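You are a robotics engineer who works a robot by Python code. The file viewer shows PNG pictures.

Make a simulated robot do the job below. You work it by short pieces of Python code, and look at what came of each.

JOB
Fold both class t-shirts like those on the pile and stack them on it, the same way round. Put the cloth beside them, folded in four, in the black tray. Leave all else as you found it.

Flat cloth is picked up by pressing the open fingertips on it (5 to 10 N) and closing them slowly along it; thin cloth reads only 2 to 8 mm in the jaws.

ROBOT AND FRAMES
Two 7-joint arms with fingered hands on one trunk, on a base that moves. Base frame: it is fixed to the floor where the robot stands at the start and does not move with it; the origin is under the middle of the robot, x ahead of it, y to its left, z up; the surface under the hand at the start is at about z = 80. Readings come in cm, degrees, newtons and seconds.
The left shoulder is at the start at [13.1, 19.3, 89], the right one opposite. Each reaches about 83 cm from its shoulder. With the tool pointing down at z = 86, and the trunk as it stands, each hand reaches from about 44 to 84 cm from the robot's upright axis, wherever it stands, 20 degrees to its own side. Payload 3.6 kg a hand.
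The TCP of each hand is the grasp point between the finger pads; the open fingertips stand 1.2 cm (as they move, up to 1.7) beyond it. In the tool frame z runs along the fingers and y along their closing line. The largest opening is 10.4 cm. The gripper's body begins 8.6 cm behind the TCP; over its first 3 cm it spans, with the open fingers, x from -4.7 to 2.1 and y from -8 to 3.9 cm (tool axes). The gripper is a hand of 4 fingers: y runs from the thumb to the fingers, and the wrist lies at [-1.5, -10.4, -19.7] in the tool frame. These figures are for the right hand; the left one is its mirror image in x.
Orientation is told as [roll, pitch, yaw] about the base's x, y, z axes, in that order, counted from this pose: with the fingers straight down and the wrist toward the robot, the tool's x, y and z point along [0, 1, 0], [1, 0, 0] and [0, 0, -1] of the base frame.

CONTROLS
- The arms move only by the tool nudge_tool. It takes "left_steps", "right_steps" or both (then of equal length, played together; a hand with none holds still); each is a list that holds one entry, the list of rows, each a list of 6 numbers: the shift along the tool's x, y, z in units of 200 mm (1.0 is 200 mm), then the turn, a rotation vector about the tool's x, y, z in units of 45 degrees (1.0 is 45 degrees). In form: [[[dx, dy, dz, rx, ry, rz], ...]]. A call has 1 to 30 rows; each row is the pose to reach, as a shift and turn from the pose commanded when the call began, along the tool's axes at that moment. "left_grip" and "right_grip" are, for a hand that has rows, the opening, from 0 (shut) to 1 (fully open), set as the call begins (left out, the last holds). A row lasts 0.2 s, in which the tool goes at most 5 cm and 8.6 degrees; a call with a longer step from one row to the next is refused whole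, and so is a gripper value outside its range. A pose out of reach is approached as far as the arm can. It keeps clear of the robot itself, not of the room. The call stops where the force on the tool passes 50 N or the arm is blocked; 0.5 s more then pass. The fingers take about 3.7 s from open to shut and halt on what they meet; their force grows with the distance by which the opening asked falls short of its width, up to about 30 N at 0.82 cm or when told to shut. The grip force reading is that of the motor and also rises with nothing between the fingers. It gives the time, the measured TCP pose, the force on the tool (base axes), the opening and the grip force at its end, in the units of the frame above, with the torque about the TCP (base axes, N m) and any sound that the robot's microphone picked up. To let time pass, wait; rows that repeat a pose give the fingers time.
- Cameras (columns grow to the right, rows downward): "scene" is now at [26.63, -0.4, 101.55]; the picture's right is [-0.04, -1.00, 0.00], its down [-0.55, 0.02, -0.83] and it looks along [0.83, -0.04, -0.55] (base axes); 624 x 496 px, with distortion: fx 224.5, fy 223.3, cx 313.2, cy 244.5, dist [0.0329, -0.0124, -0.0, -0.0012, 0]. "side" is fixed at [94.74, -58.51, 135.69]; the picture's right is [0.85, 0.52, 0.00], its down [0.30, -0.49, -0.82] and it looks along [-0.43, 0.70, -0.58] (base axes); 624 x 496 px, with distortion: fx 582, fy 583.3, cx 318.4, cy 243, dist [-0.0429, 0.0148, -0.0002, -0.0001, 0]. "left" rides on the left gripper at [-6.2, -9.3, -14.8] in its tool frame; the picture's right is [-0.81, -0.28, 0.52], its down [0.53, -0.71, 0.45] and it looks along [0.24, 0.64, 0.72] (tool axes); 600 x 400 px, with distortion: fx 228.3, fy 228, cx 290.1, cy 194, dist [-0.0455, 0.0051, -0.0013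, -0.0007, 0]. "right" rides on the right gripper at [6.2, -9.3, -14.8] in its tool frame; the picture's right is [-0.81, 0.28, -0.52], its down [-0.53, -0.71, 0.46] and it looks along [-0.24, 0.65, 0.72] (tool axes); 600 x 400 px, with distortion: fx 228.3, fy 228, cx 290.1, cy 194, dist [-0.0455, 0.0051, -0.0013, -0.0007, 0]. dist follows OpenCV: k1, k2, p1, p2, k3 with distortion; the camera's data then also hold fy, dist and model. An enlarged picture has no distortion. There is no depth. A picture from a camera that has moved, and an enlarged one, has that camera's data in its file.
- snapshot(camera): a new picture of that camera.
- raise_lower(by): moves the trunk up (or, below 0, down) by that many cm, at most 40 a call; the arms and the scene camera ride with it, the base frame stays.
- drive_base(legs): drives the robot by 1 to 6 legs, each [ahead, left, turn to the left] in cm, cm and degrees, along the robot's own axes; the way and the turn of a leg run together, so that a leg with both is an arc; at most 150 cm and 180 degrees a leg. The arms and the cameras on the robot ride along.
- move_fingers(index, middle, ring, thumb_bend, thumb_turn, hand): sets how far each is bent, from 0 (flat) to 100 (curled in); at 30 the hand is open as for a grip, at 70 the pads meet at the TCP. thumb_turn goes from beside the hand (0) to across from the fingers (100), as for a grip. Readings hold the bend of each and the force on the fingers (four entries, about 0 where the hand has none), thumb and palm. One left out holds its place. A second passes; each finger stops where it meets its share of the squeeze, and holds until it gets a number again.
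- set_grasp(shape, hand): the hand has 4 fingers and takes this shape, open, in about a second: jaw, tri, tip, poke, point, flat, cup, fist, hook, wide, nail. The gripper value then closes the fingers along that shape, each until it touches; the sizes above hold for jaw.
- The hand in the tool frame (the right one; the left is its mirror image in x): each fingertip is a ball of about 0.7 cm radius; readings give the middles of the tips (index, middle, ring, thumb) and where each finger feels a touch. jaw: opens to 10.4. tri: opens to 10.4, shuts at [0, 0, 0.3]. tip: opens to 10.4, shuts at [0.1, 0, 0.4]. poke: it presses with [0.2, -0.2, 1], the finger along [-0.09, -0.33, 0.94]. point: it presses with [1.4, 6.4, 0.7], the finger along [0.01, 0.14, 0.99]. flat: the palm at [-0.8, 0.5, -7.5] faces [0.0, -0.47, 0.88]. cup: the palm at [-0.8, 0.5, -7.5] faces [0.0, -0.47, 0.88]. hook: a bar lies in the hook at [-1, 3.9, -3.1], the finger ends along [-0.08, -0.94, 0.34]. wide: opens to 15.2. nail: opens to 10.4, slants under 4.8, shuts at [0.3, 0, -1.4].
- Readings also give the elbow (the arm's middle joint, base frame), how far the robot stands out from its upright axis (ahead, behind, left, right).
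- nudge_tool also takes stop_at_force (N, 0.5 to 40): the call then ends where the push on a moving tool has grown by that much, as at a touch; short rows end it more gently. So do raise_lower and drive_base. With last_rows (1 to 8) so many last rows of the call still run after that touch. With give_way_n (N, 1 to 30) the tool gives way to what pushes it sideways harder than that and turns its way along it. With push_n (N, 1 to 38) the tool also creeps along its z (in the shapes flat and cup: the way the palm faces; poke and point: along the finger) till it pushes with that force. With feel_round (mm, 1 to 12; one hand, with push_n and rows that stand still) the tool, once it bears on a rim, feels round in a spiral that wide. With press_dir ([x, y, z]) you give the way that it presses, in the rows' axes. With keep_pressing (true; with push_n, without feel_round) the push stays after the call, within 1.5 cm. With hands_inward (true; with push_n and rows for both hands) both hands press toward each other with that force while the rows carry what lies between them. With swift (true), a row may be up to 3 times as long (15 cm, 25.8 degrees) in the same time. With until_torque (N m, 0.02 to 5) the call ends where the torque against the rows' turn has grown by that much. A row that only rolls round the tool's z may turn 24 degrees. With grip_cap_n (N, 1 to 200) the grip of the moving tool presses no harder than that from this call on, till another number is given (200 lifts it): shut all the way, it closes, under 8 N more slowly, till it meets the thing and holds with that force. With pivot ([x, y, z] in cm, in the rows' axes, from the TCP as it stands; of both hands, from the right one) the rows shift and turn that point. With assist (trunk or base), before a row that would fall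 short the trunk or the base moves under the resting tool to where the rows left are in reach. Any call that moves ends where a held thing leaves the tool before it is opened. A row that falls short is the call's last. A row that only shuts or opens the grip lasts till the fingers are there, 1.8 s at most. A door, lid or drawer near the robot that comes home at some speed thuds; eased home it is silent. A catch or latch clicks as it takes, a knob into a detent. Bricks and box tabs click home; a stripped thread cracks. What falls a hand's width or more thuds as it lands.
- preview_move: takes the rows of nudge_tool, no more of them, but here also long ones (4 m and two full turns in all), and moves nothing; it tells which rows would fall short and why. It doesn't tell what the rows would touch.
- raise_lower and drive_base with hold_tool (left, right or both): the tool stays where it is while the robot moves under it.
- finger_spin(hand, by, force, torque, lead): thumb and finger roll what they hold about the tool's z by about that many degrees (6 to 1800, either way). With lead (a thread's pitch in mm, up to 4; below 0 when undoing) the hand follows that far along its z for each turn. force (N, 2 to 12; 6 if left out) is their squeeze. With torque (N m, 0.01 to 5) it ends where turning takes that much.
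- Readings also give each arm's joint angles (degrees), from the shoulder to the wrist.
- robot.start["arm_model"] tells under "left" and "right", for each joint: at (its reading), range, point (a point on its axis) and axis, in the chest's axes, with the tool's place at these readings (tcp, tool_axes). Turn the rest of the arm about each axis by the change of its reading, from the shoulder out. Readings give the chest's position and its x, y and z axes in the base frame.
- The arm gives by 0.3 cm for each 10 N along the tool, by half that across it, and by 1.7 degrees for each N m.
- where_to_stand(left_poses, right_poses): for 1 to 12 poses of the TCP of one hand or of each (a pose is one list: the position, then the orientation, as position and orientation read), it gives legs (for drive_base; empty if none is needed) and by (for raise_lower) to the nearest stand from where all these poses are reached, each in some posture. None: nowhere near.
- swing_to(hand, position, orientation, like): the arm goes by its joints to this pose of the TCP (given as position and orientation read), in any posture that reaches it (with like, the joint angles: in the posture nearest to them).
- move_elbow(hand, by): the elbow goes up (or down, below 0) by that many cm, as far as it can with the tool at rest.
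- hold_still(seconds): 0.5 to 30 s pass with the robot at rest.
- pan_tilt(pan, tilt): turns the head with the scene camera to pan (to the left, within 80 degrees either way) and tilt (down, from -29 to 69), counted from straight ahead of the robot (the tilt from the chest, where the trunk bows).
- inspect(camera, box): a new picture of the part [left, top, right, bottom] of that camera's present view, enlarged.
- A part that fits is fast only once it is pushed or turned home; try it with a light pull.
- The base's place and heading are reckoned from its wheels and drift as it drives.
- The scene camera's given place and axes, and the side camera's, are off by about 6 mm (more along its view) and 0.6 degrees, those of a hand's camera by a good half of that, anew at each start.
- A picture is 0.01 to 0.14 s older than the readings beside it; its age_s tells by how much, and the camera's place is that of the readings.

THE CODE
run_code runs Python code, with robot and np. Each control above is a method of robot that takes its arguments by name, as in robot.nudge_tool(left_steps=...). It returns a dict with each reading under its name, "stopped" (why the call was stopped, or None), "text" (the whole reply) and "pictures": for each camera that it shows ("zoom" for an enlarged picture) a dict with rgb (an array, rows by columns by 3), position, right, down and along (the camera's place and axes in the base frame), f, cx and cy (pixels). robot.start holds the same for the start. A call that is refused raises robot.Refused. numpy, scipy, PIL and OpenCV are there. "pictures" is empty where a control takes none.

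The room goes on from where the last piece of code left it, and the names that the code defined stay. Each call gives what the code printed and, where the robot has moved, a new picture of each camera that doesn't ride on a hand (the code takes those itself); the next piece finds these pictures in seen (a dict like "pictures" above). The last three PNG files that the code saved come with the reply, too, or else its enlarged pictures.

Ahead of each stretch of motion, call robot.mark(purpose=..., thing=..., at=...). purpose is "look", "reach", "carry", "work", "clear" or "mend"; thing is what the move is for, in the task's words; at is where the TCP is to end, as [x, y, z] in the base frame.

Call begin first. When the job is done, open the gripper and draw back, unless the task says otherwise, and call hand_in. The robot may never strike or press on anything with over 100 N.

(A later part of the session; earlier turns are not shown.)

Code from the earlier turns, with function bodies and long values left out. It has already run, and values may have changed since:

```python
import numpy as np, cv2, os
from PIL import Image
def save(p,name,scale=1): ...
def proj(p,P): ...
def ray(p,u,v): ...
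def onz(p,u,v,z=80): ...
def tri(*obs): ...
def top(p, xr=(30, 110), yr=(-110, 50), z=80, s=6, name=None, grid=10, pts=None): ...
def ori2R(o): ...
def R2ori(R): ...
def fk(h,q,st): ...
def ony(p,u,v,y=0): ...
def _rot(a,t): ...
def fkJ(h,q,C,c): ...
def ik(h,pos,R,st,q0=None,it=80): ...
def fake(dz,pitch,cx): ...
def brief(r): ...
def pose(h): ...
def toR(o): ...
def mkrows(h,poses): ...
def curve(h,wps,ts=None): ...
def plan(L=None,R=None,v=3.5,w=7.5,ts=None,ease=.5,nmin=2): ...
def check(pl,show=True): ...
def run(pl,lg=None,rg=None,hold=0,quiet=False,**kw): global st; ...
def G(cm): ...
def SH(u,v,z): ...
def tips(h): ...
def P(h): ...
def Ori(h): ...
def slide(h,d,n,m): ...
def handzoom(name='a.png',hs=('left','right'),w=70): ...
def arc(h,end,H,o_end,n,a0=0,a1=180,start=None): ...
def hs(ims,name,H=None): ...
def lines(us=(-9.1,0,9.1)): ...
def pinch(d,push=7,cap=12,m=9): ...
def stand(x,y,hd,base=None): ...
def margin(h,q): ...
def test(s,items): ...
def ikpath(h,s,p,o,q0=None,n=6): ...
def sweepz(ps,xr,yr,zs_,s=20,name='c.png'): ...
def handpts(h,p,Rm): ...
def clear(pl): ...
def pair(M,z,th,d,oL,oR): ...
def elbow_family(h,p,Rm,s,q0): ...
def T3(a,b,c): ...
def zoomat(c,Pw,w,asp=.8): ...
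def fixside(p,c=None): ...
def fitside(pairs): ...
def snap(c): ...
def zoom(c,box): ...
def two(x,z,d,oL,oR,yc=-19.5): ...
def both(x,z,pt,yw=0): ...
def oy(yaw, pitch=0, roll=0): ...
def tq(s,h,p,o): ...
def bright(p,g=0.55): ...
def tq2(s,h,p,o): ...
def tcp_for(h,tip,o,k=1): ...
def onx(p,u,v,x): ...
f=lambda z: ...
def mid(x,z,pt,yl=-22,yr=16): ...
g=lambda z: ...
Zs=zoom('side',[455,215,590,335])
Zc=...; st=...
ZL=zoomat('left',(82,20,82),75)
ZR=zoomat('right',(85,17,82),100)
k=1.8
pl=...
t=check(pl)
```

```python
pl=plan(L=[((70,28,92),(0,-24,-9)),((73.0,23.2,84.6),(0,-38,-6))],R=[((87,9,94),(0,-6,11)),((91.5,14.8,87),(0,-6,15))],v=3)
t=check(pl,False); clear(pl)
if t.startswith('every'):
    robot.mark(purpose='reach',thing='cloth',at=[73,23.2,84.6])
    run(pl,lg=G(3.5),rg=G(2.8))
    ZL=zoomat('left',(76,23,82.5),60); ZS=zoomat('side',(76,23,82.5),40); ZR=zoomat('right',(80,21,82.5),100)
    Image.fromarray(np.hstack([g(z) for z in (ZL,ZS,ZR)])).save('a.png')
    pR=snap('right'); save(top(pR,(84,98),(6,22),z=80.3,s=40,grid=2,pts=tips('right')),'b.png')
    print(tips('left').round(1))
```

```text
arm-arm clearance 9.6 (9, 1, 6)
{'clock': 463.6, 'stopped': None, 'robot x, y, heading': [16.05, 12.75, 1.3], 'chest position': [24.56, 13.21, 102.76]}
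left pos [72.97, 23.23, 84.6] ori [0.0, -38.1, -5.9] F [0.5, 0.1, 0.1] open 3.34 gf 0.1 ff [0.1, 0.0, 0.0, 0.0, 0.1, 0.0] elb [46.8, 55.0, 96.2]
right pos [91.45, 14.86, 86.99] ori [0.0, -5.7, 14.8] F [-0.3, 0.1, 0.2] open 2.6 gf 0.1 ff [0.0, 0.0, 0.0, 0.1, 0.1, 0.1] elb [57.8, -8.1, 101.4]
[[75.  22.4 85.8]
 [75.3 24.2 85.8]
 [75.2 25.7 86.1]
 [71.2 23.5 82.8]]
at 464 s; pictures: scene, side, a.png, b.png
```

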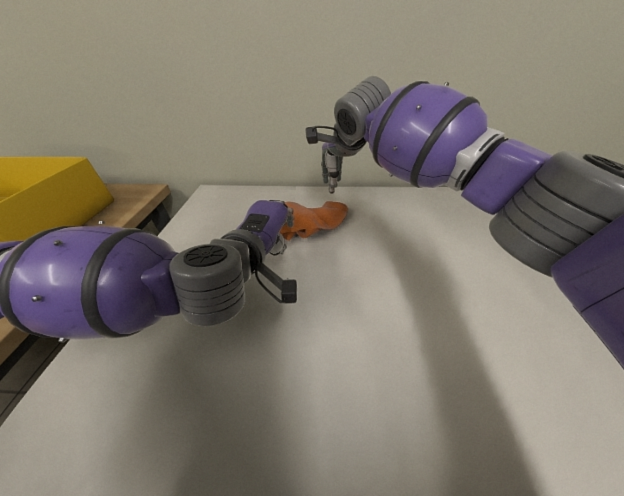

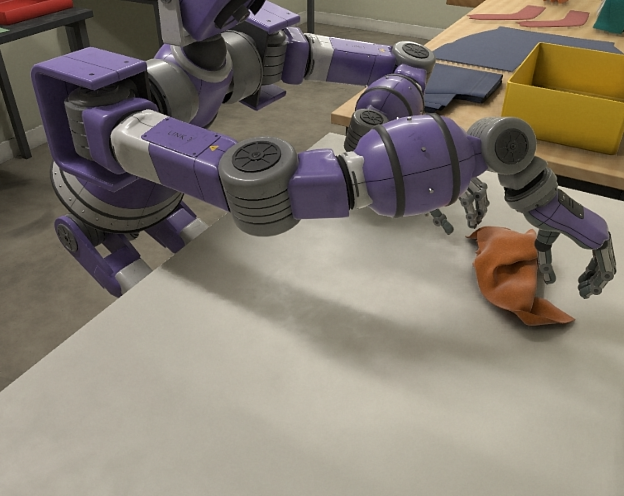

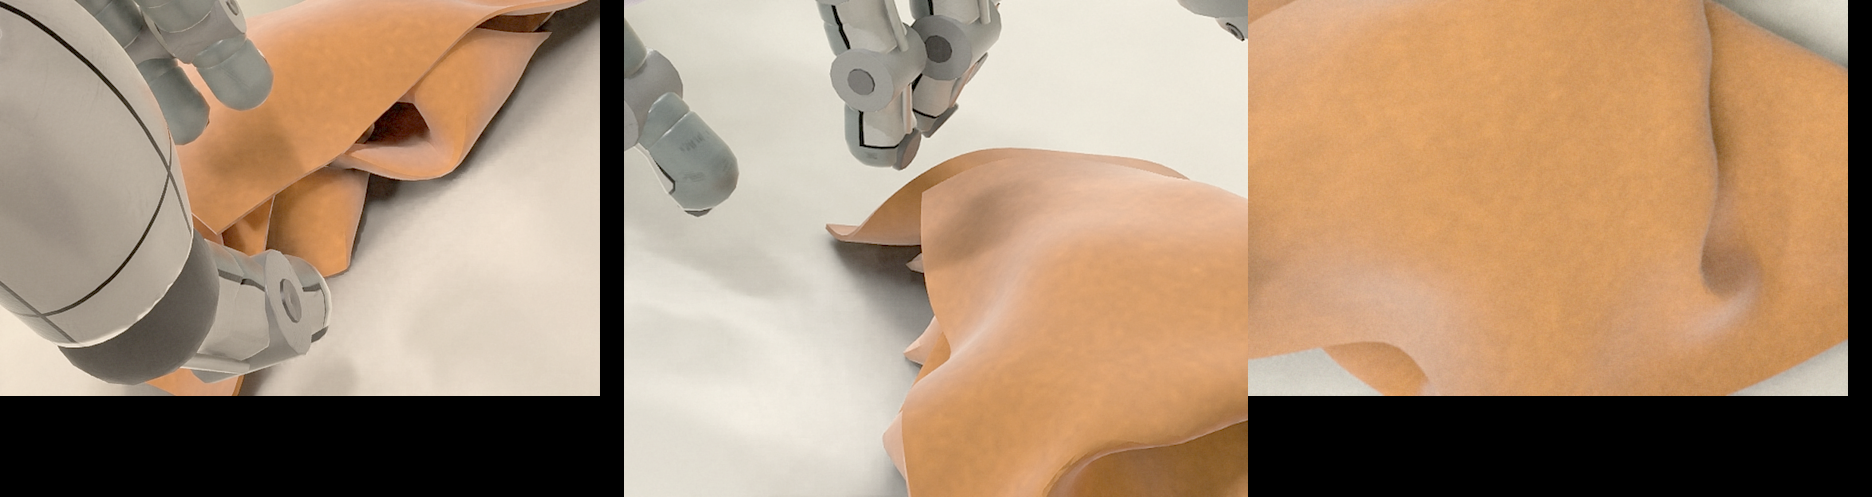

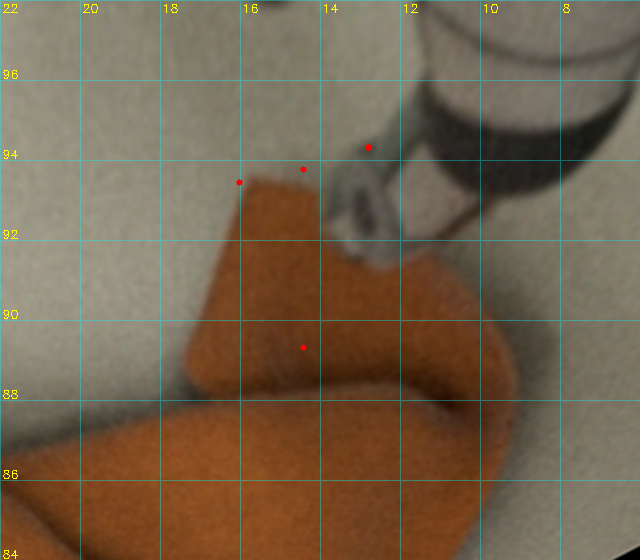

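```python
print('B',tri((ZL,217,233),(ZS,299,192)),tri((ZL,217,233),(Zc,271/1.8,610/1.8)),tri((ZL,217,233),(ZS,299,192),(Zc,271/1.8,610/1.8)))
print('D',tri((ZL,338,275),(ZS,281,355)),tri((ZL,338,275),(Zc,381/1.8,700/1.8)))
def best(o1,cam,pts):
    r=[]
    pts=np.array(pts,float)
    for i in range(len(pts)-1):
        for t in np.linspace(0,1,20):
            q=pts[i]*(1-t)+pts[i+1]*t; X,e=tri(o1,(cam,q[0],q[1])); r.append((e[0],X.tolist()))
    return min(r)
edgeS=[(299,192),(298,250),(305,300),(326,355),(320,368),(283,400),(280,450)]
for uv in [(245,215),(275,198),(330,163),(375,125)]: print('edge',uv,best((ZL,*uv),ZS,edgeS))
for uv in [(355,230),(363,195)]: print('D edge',uv,best((ZL,*uv),ZS,[(281,355),(312,318),(330,300)]))
# side-camera offset from the fingertips
for k_,uv in ((3,(75,175)),(0,(255,137))): print(proj(ZS,tips('left')[k_]),uv)
print(proj(ZL,tips('left')).round())
```

```text
B (array([75.12, 24.7 , 82.94]), [0.29, 0.29]) (array([74.33, 24.65, 83.48]), [0.04, 0.04]) (array([75.1 , 24.8 , 82.89]), [0.29, 0.31, 0.12])
D (array([75.86, 23.14, 80.04]), [0.41, 0.41]) (array([74.75, 22.98, 80.98]), [0.13, 0.13])
edge (245, 215) (0.07, [75.22, 24.07, 83.09])
edge (275, 198) (0.0, [75.43, 23.37, 83.02])
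edge (330, 163) (0.0, [75.98, 21.97, 82.8])
edge (375, 125) (0.01, [76.55, 20.67, 82.78])
D edge (355, 230) (0.01, [76.25, 22.46, 80.95])
D edge (363, 195) (0.01, [76.44, 21.85, 81.5])
[106.45855254 157.46436993] (75, 175)
[284.33530648 116.51975416] (255, 137)
[[241.  84.]
 [174. 122.]
 [109. 152.]
 [282. 309.]]
at 464 s; pictures: none, as the robot has not moved
```

```python
dx,dy=30,-19
print('B',tri((ZL,217,233),(ZS,299+dx,192+dy)))
print('D',tri((ZL,338,275),(ZS,281+dx,355+dy)))
edgeS2=[(a+dx,b+dy) for a,b in edgeS]
for uv in [(245,215),(275,198),(330,163),(375,125)]: print('edge',uv,best((ZL,*uv),ZS,edgeS2))
for uv in [(355,230),(363,195)]: print('D edge',uv,best((ZL,*uv),ZS,[(281+dx,355+dy),(312+dx,318+dy),(330+dx,300+dy)]))
print('hump',tri((Zc,370/1.8,262/1.8),(Zs,400/1.8,200/1.8)))
```

```text
B (array([75.51, 24.98, 83.06]), [0.02, 0.02])
D (array([76.21, 23.4 , 80.16]), [0.08, 0.08])
edge (245, 215) (0.01, [75.77, 24.27, 82.95])
edge (275, 198) (0.01, [76.05, 23.52, 82.79])
edge (330, 163) (0.01, [76.72, 22.09, 82.53])
edge (375, 125) (0.01, [77.61, 20.77, 82.37])
D edge (355, 230) (0.01, [76.46, 22.51, 80.86])
D edge (363, 195) (0.01, [76.65, 21.89, 81.42])
hump (array([80.38, 22.64, 85.61]), [1.9, 1.9])
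at 464 s; pictures: none, as the robot has not moved
```

```python
oB=(0,-43,-4)
pl=plan(L=[((74.5,23.6,83.8),oB),((77.3,23.6,83.8),oB)],v=1.0); t=check(pl); clear(pl)
if t.startswith('every'):
    robot.mark(purpose='reach',thing='cloth',at=[77.3,23.6,83.8])
    run(pl)
    ZL=zoomat('left',(76.5,23.5,83),55); ZS=zoomat('side',(76,23,83),40)
    hs([bright(ZL,.7),bright(ZS,.7)],'a.png',H=620); print(tips('left').round(1))
```

```text
left 6 rows; ik err 0.03 elbow min z 94.8 q [111.  47. -94. 125.  -9. -73.  93.]
every row is in reach
left fingertips at the last pose, as now bent (base frame): [[79.3, 22.8, 85.1], [79.5, 24.5, 85.2], [79.4, 26.1, 85.5], [75.7, 23.7, 81.8]]
arm-arm clearance 8.7 (5, 2, 6)
{'clock': 465.2, 'stopped': None, 'robot x, y, heading': [16.05, 12.75, 1.3], 'chest position': [24.58, 13.21, 102.65]}
left pos [77.37, 23.63, 83.81] ori [0.1, -43.0, -4.2] F [0.2, -0.1, -0.2] open 3.34 gf 0.0 ff [0.1, 0.0, 0.0, 0.0, 0.0, 0.0] elb [47.7, 53.9, 95.1]
right pos [91.46, 14.82, 87.01] ori [0.0, -5.8, 14.7] F [-0.2, 0.0, 0.1] open 2.6 gf 0.1 ff [0.0, 0.1, 0.1, 0.0, 0.1, 0.0] elb [57.9, -8.1, 101.4]
[[79.3 22.9 85.2]
 [79.6 24.6 85.2]
 [79.4 26.2 85.5]
 [75.7 23.8 81.9]]
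at 465 s; pictures: scene, side, a.png
```

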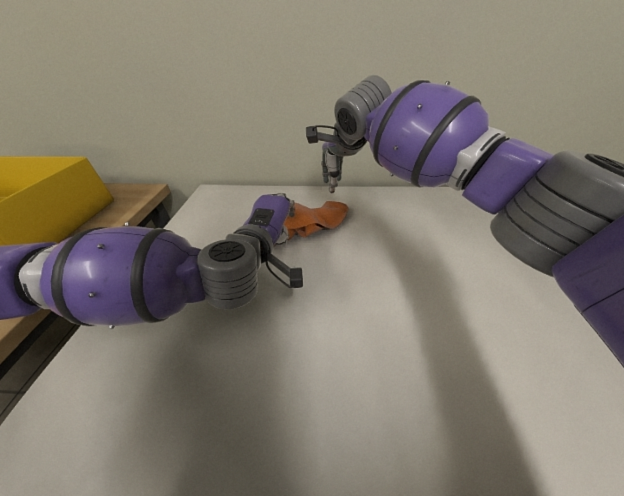

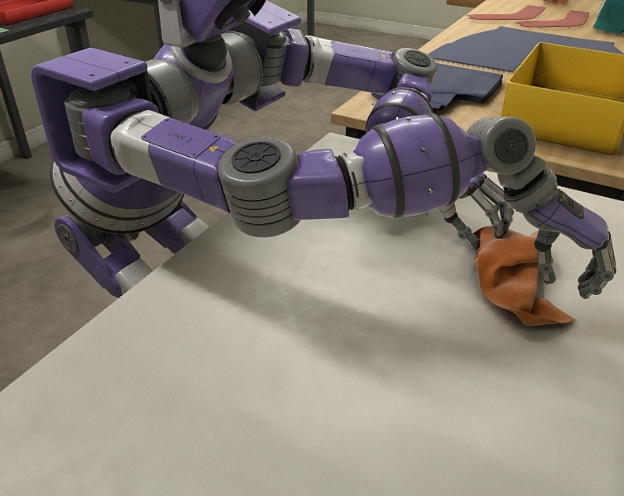

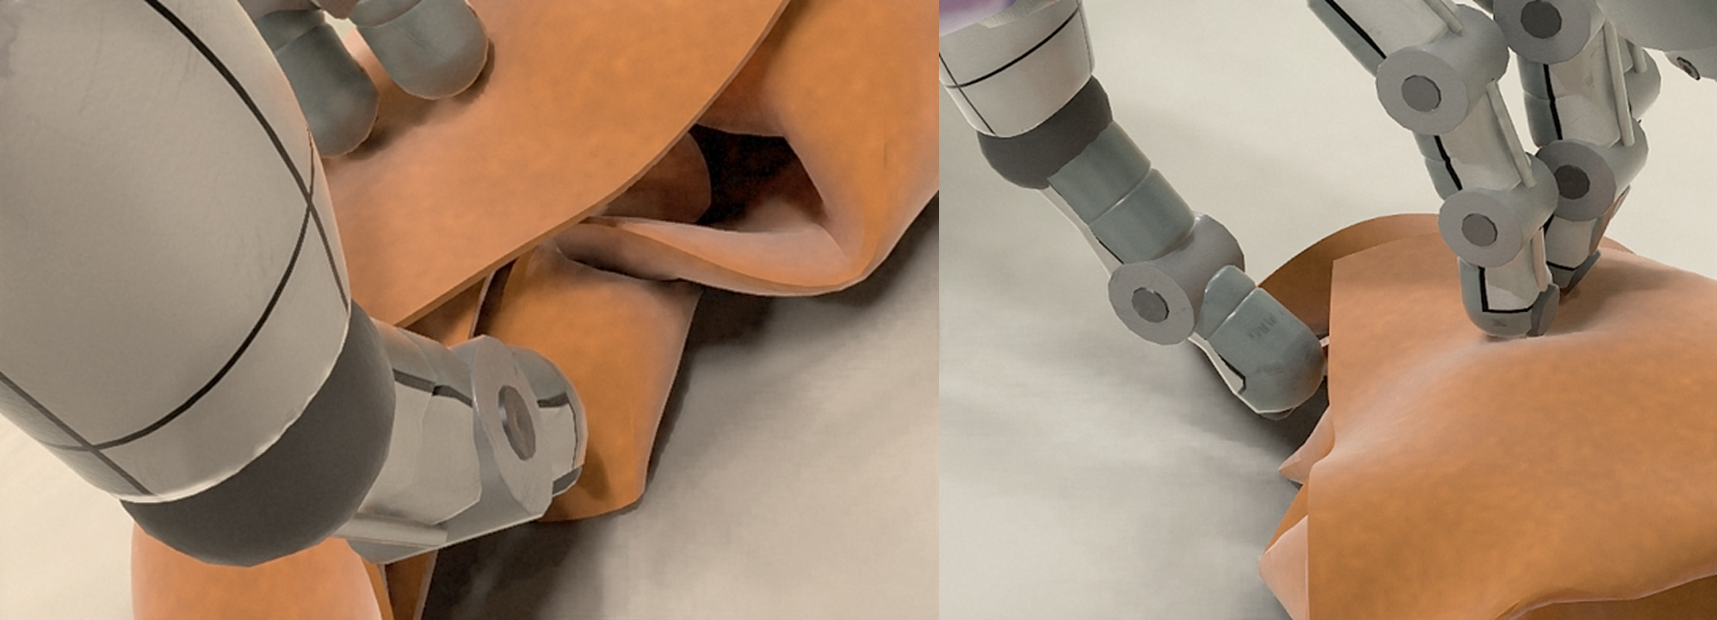

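```python
p0,R0l=pose('left')
run({'left':[(p0+np.array([.6,0,-.1])*min(1,(i+1)/2),R0l) for i in range(10)]},lg=0,grip_cap_n=12); print(st['left_fingertips'])
run(plan(L=[(P('left')+[-0.5,0.3,3.0],(0,-38,-4))],v=1.0),quiet=True)
ZL=zoomat('left',P('left'),75); ZS=zoomat('side',(78,23,84),50)
hs([bright(ZL,.7),bright(ZS,.7)],'a.png',H=620)
```

```text
{'clock': 467.5, 'stopped': None, 'robot x, y, heading': [16.05, 12.75, 1.3], 'chest position': [24.58, 13.21, 102.65]}
left pos [77.95, 23.59, 83.72] ori [0.1, -43.0, -4.2] F [0.2, -0.1, -0.2] open 0.0 gf 12.0 ff [0.0, 0.1, 0.0, 0.0, 0.0, 0.0] elb [47.9, 53.8, 95.0]
right pos [91.46, 14.82, 87.01] ori [0.0, -5.8, 14.7] F [-0.1, 0.1, 0.2] open 2.6 gf 0.1 ff [0.0, 0.0, 0.0, 0.1, 0.0, 0.0] elb [57.9, -8.1, 101.4]
[[-0.67, 0.32, 0.47], [1.1, 0.5, 0.48], [2.65, -0.04, 0.12], [0.01, -0.99, 0.43]]
at 469 s; pictures: scene, side, a.png
```

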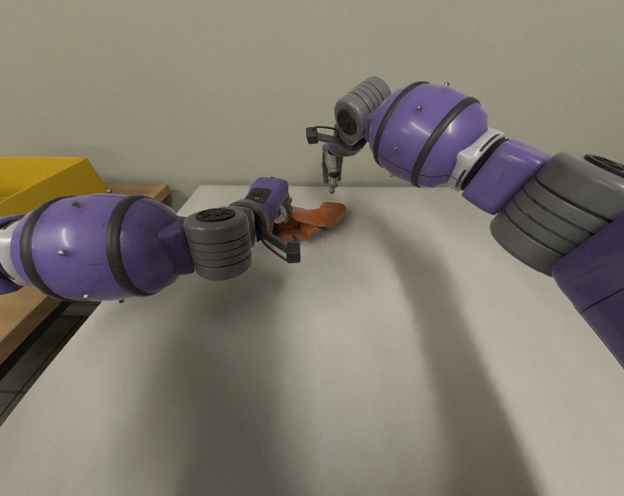

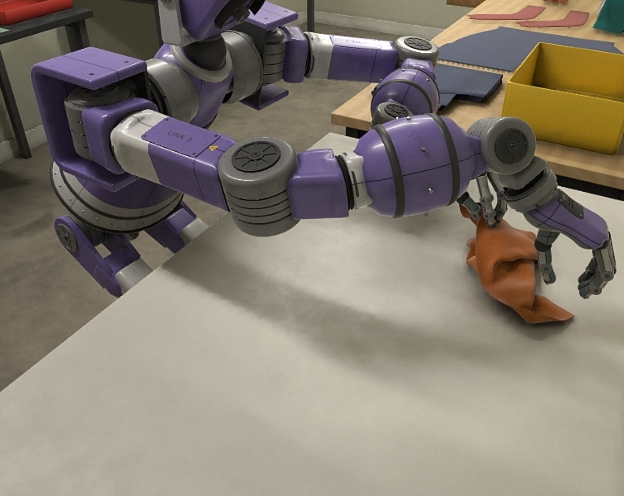

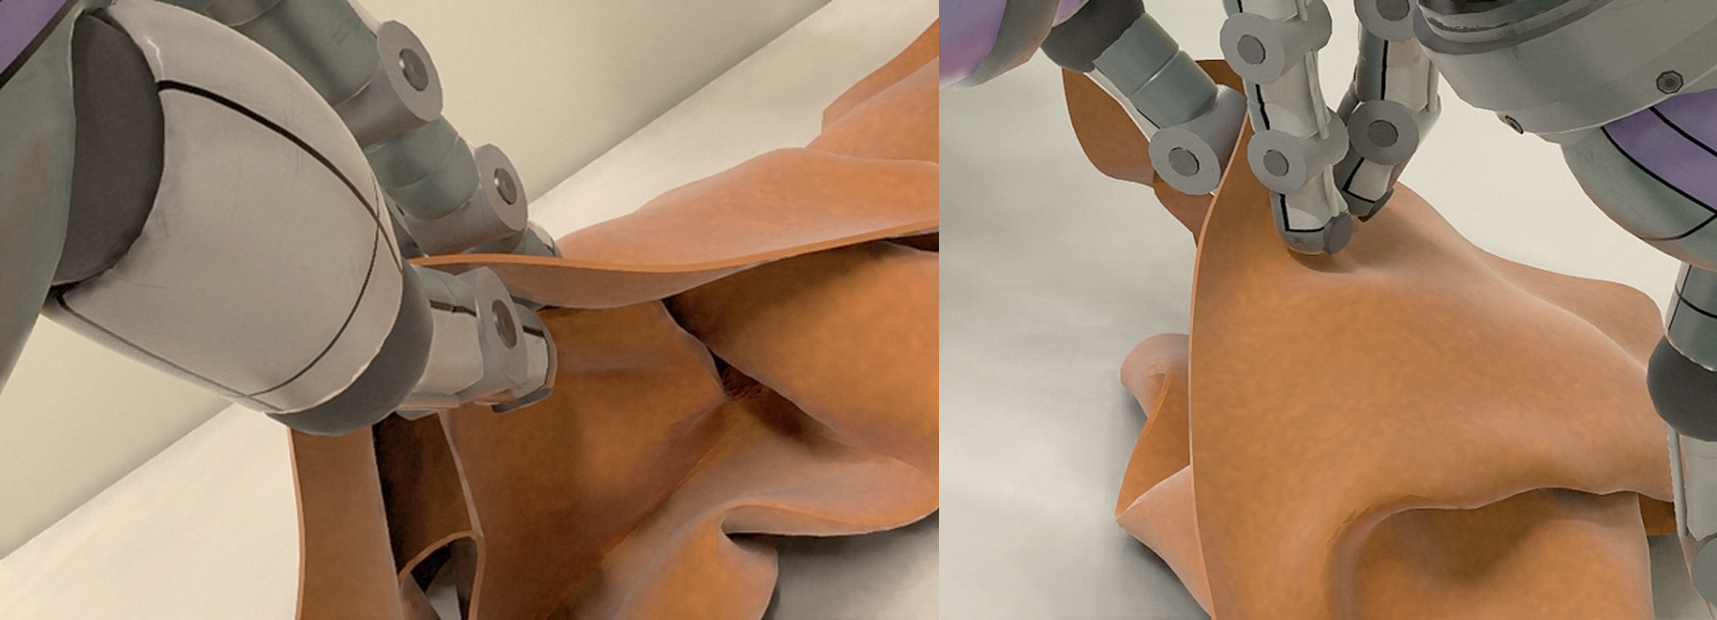

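```python
hs([bright(zoomat('left',(76,25,84),120),.7),bright(zoomat('scene',(78,23,84),40),.7)],'a.png',H=620)
pR=snap('right'); a=top(pR,(84,98),(6,22),z=80.3,s=40,grid=2,pts=tips('right'))
hs([a,bright(pR,.7)],'b.png',H=560)
```

```text
at 469 s; pictures: a.png, b.png
```

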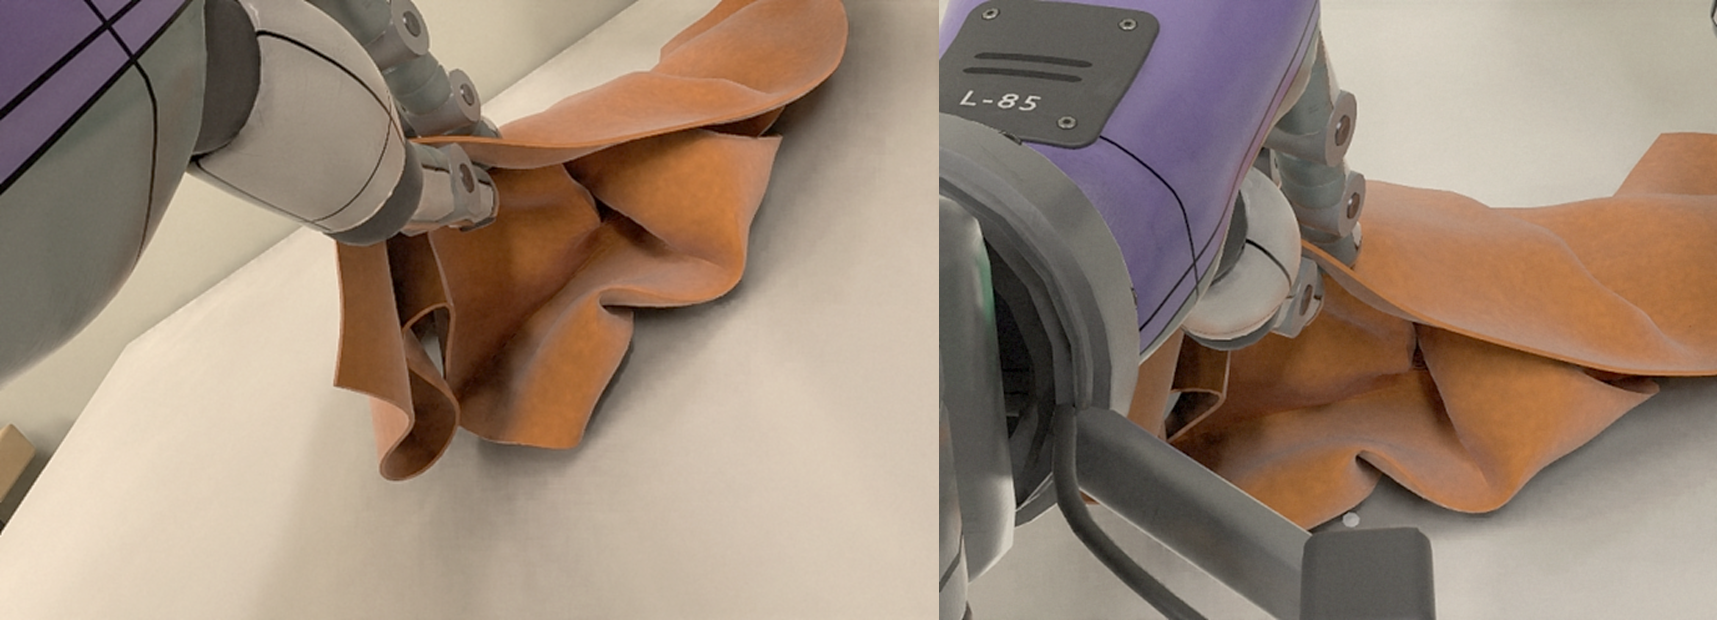

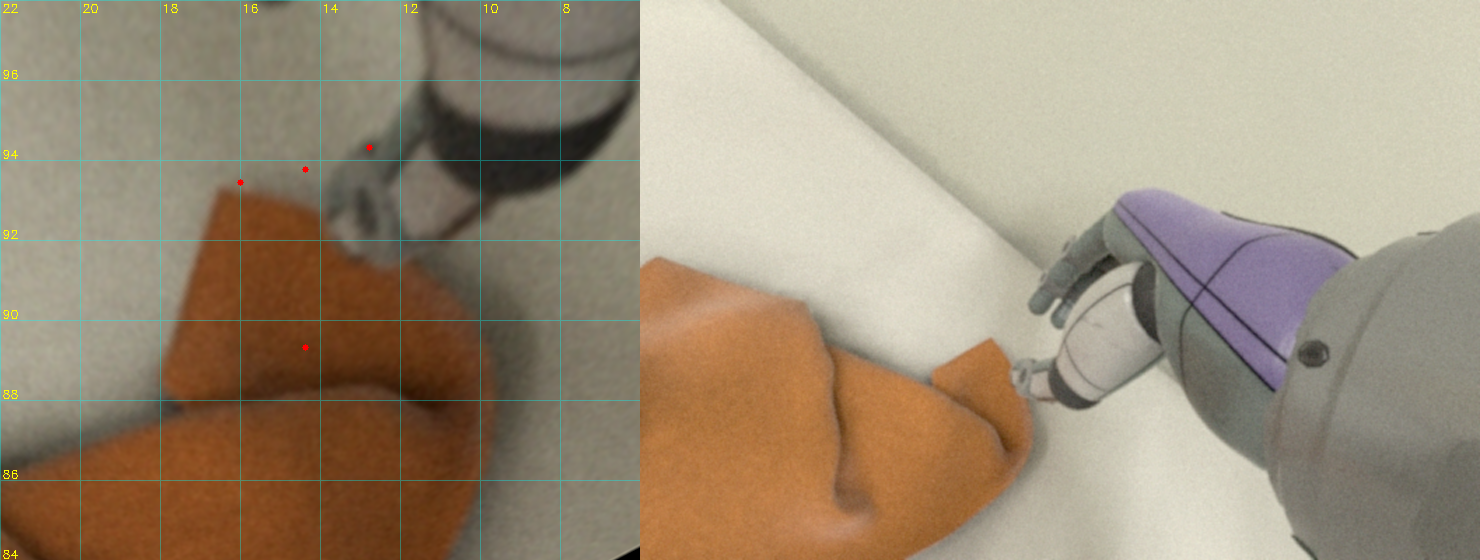

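```python
robot.mark(purpose='reach',thing='cloth',at=[91.7,15.3,81.7])
pl=plan(R=[((91.8,15.3,84),(0,-3,8)),((91.7,15.3,81.7),(0,-2,6))],v=1.4); t=check(pl); clear(pl)
if t.startswith('every'):
    run(pl,quiet=True)
    pinch({'right':-0.8})
    hs([bright(zoom('right',[190,170,350,310]),.7),bright(zoomat('side',(90,15,82),45),.7)],'a.png',H=620)
```

```text
right 5 rows; ik err 0.04 elbow min z 99.6 q [ 123.    5.  -80.   47. -125.   63. -138.]
every row is in reach
right fingertips at the last pose, as now bent (base frame): [[93.9, 16.1, 81.4], [94.0, 14.4, 81.4], [94.3, 12.8, 81.7], [89.6, 15.0, 81.3]]
arm-arm clearance 2.8 (4, 1, 6)
right down [91.75 15.4  81.35] [-0.5, 0.7, 6.5] [[93.9, 16.2, 81.0], [94.0, 14.6, 81.1], [94.3, 12.9, 81.3], [89.5, 15.3, 81.0]]
{'clock': 474.2, 'stopped': None, 'robot x, y, heading': [16.05, 12.75, 1.3], 'chest position': [24.5, 13.2, 102.78]}
left pos [77.39, 23.88, 86.75] ori [-0.2, -38.2, -4.0] F [0.2, 0.1, -0.1] open 0.0 gf 12.3 ff [0.0, 0.0, 0.0, 0.0, 0.0, 0.0] elb [47.9, 54.3, 97.7]
right pos [90.95, 15.26, 81.3] ori [0.1, -2.1, 6.3] F [-1.0, 0.3, 5.3] open 0.0 gf 12.0 ff [0.0, 0.0, 0.1, 0.0, 0.0, 0.0] elb [57.8, -6.0, 99.4]
right [[0.51, 0.01, 0.35], [-1.1, 0.31, 0.31], [-2.71, 0.0, 0.07], [-0.33, -0.36, 0.23]]
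at 474 s; pictures: scene, side, a.png
```

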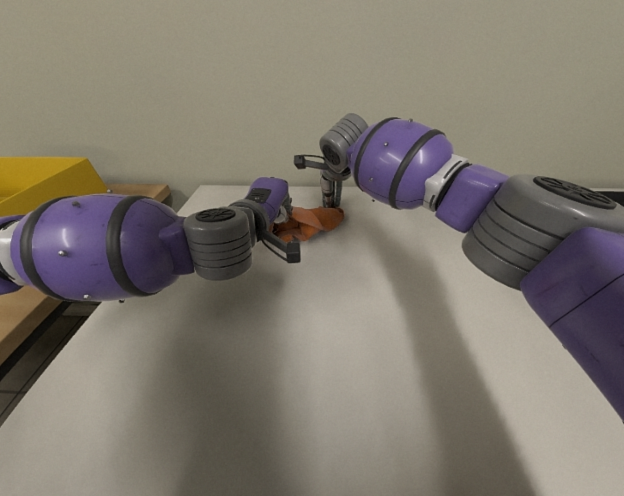

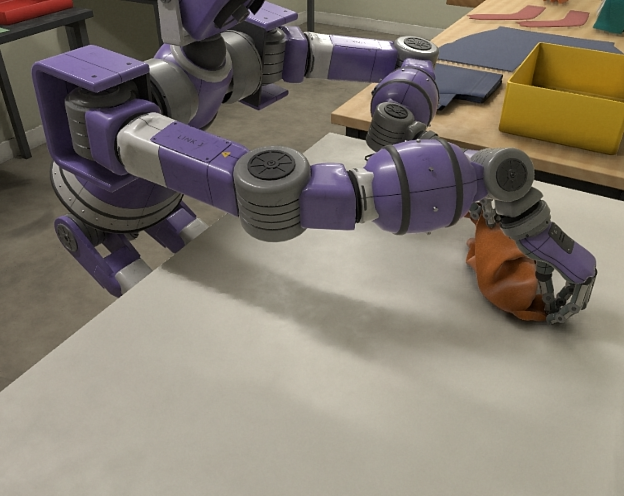

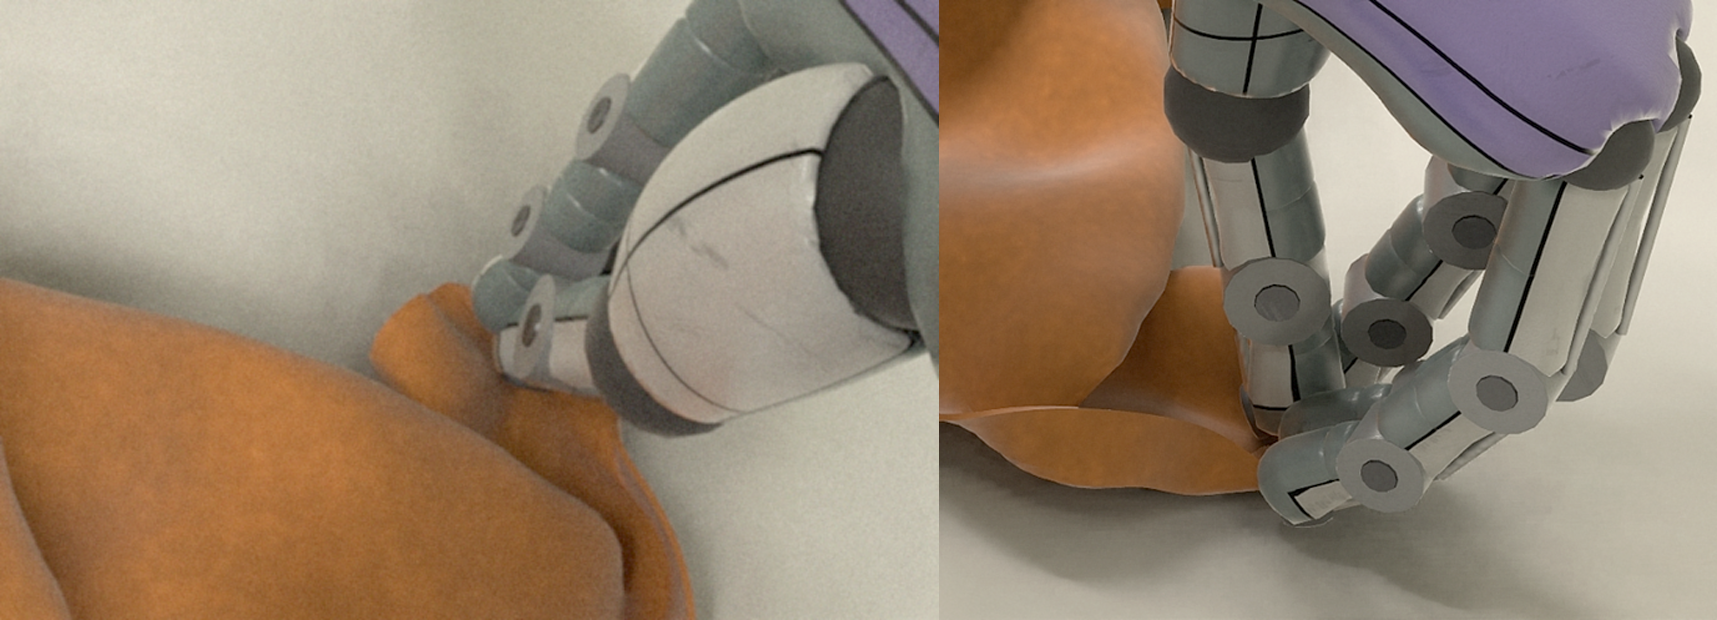

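```python
run(plan(R=[(P('right')+[0,-0.3,3.2],(0,-3,6))],v=1.0)); print(st['right_fingertips'])
pR=snap('right'); a=top(pR,(84,98),(6,22),z=80.5,s=40,grid=2,pts=tips('right'))
hs([bright(zoom('right',[190,170,350,310]),.7),bright(zoomat('side',(90,15,82),45),.7)],'a.png',H=620); save(a,'b.png')
```

```text
{'clock': 475.4, 'stopped': None, 'robot x, y, heading': [16.05, 12.75, 1.3], 'chest position': [24.56, 13.21, 102.77]}
left pos [77.44, 23.89, 86.72] ori [-0.2, -38.2, -4.0] F [0.4, -0.4, -0.1] open 0.0 gf 12.3 ff [0.0, 0.0, 0.0, 0.0, 0.0, 0.1] elb [47.9, 54.3, 97.7]
right pos [90.99, 14.92, 84.24] ori [0.1, -3.1, 5.8] F [-0.2, 0.2, 0.0] open 0.0 gf 3.2 ff [0.0, 0.0, 0.1, 0.0, 0.0, 0.0] elb [57.9, -6.6, 100.8]
[[0.61, 0.17, 0.4], [-1.13, 0.27, 0.44], [-2.78, 0.23, 0.02], [-0.2, -0.43, 0.25]]
at 476 s; pictures: scene, side, a.png, b.png
```

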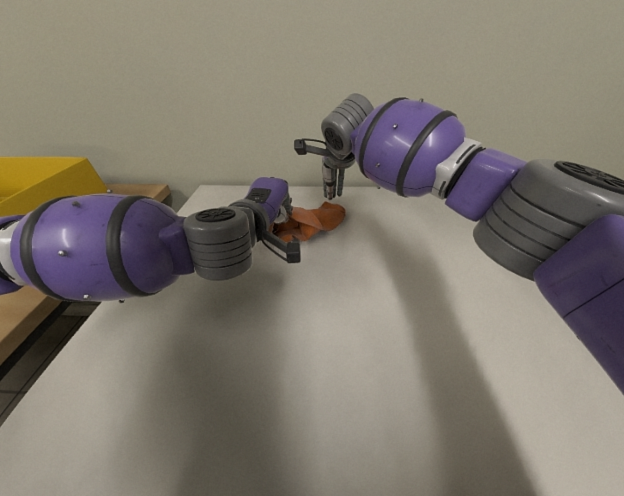

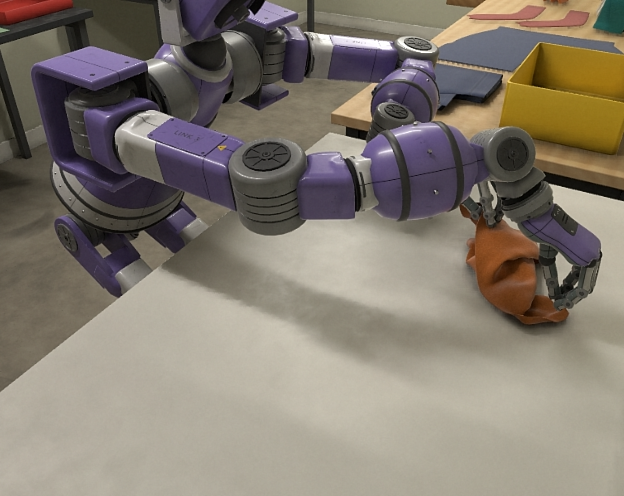

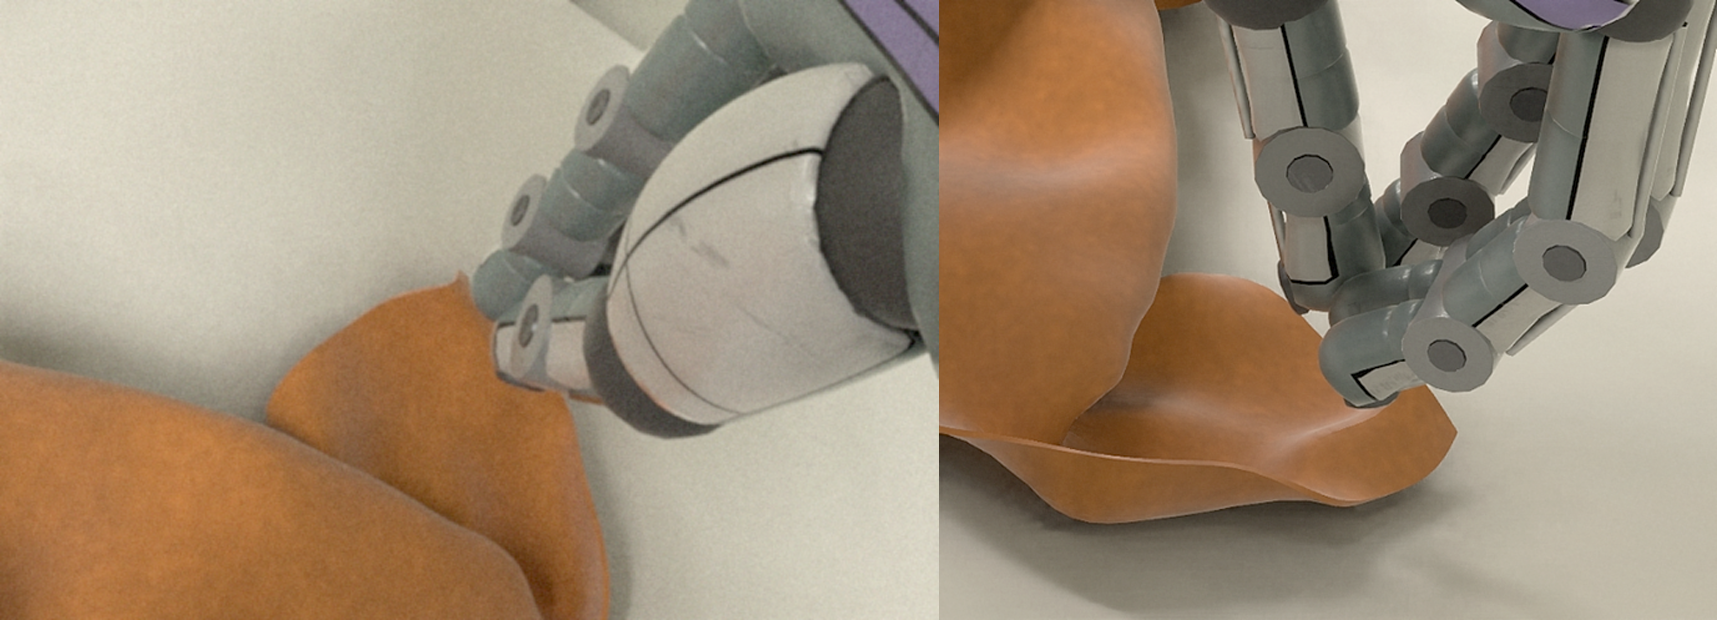

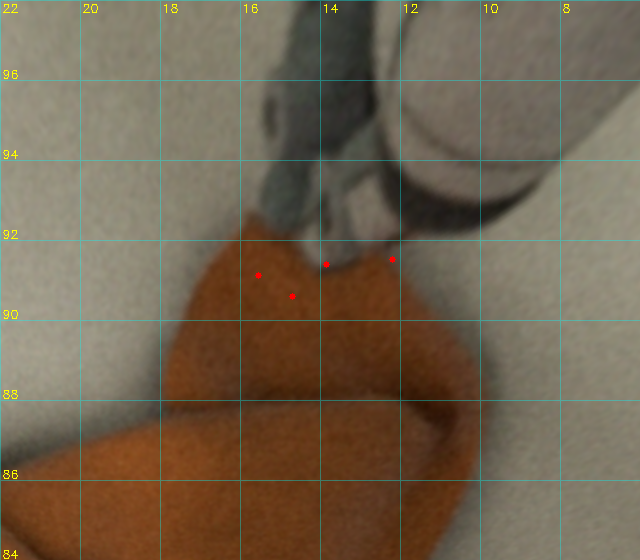

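```python
robot.mark(purpose='work',thing='cloth',at=[73,36,96])
pl=plan(L=[((76,28,93),(0,-25,-10)),((73,36,96),(0,-12,-15))],R=[((90,13,87),(0,-3,6)),((88,11,89),(0,-3,6))],v=2); t=check(pl); clear(pl)
if t.startswith('every'):
    run(pl,rg=G(3.6))
    hs([bright(zoomat('scene',(80,25,87),75),.75),bright(zoomat('side',(80,25,87),110),.75)],'a.png',H=620)
    hs([bright(snap('left'),.8),bright(snap('right'),.8)],'b.png',H=560)
```

```text
left 10 rows; ik err 0.0 elbow min z 98.7 q [141.  67. -85. 116.  75. -64.  38.]
right 10 rows; ik err 0.01 elbow min z 100.9 q [ 128.   18.  -79.   70. -122.   73. -132.]
every row is in reach
left fingertips at the last pose, as now bent (base frame): [[73.2, 35.0, 95.7], [73.8, 36.8, 95.6], [73.7, 38.5, 95.9], [72.2, 36.1, 95.4]]
right fingertips at the last pose, as now bent (base frame): [[88.4, 11.7, 88.6], [88.5, 9.9, 88.6], [88.7, 8.4, 88.9], [87.5, 10.8, 88.6]]
arm-arm clearance 3.9 (0, 1, 6)
{'clock': 478.3, 'stopped': None, 'robot x, y, heading': [16.05, 12.75, 1.3], 'chest position': [24.56, 13.21, 102.79]}
left pos [72.94, 35.95, 96.05] ori [0.0, -11.6, -14.8] F [-0.2, 0.1, -0.1] open 0.0 gf 11.7 ff [0.0, 0.0, 0.0, 0.0, 0.0, 0.0] elb [39.5, 60.4, 105.4]
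right pos [88.04, 11.05, 88.96] ori [0.0, -2.8, 6.3] F [0.0, 0.2, -0.1] open 3.48 gf 0.1 ff [0.0, 0.1, 0.0, 0.0, 0.0, 0.0] elb [57.2, -12.3, 102.8]
at 479 s; pictures: scene, side, a.png, b.png
```

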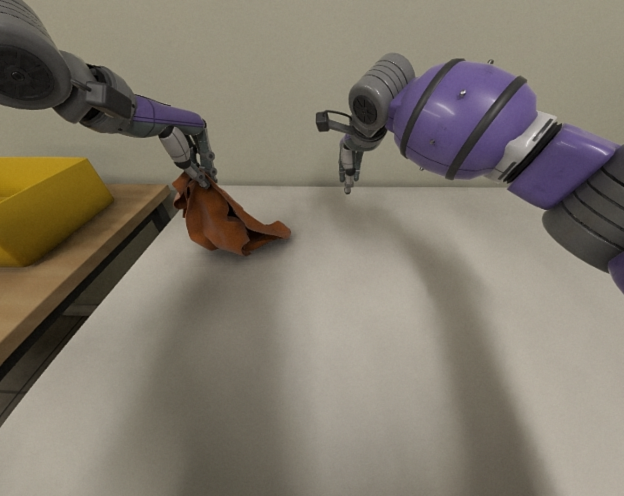

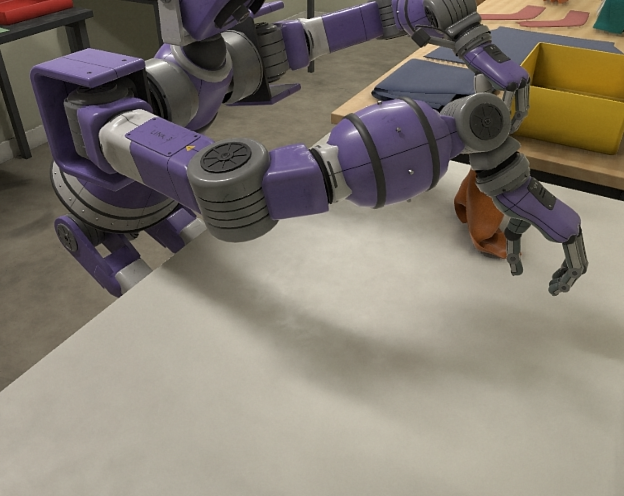

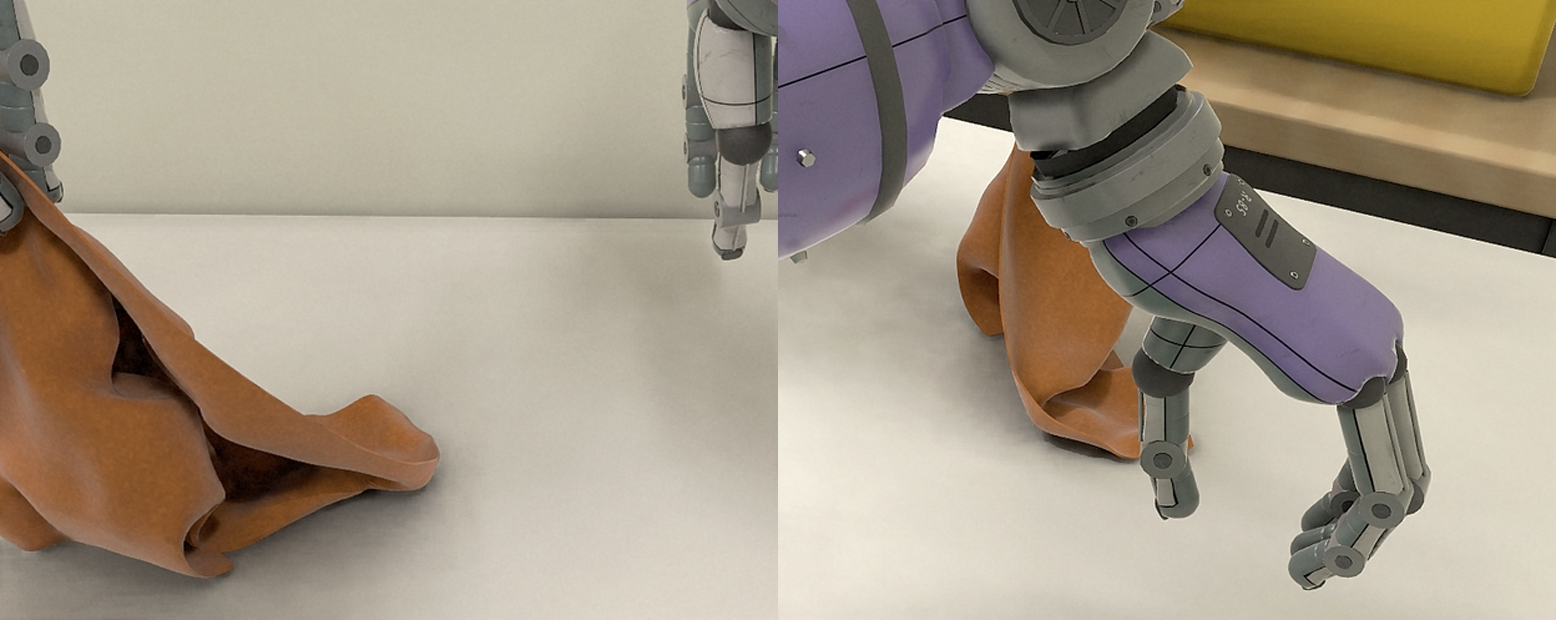

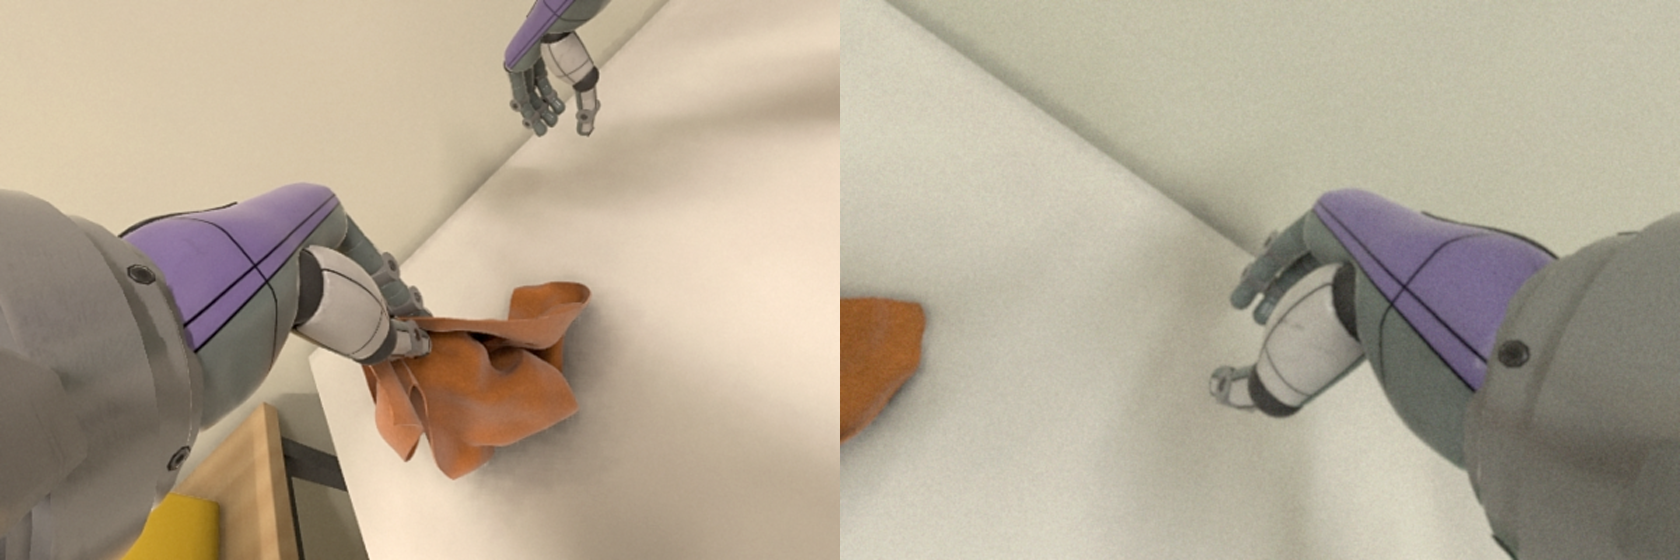

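```python
Zc=zoomat('scene',(80,24,82),30); ZL=zoomat('left',(80,24,82),45); ZS=zoomat('side',(80,24,82),45)
Image.fromarray(np.hstack([g(z) for z in (Zc,ZL,ZS)])).save('a.png')
save(bright(zoomat('left',(73,36,90),110),.7),'b.png',1.8)
```

```text
at 483 s; pictures: a.png, b.png
```

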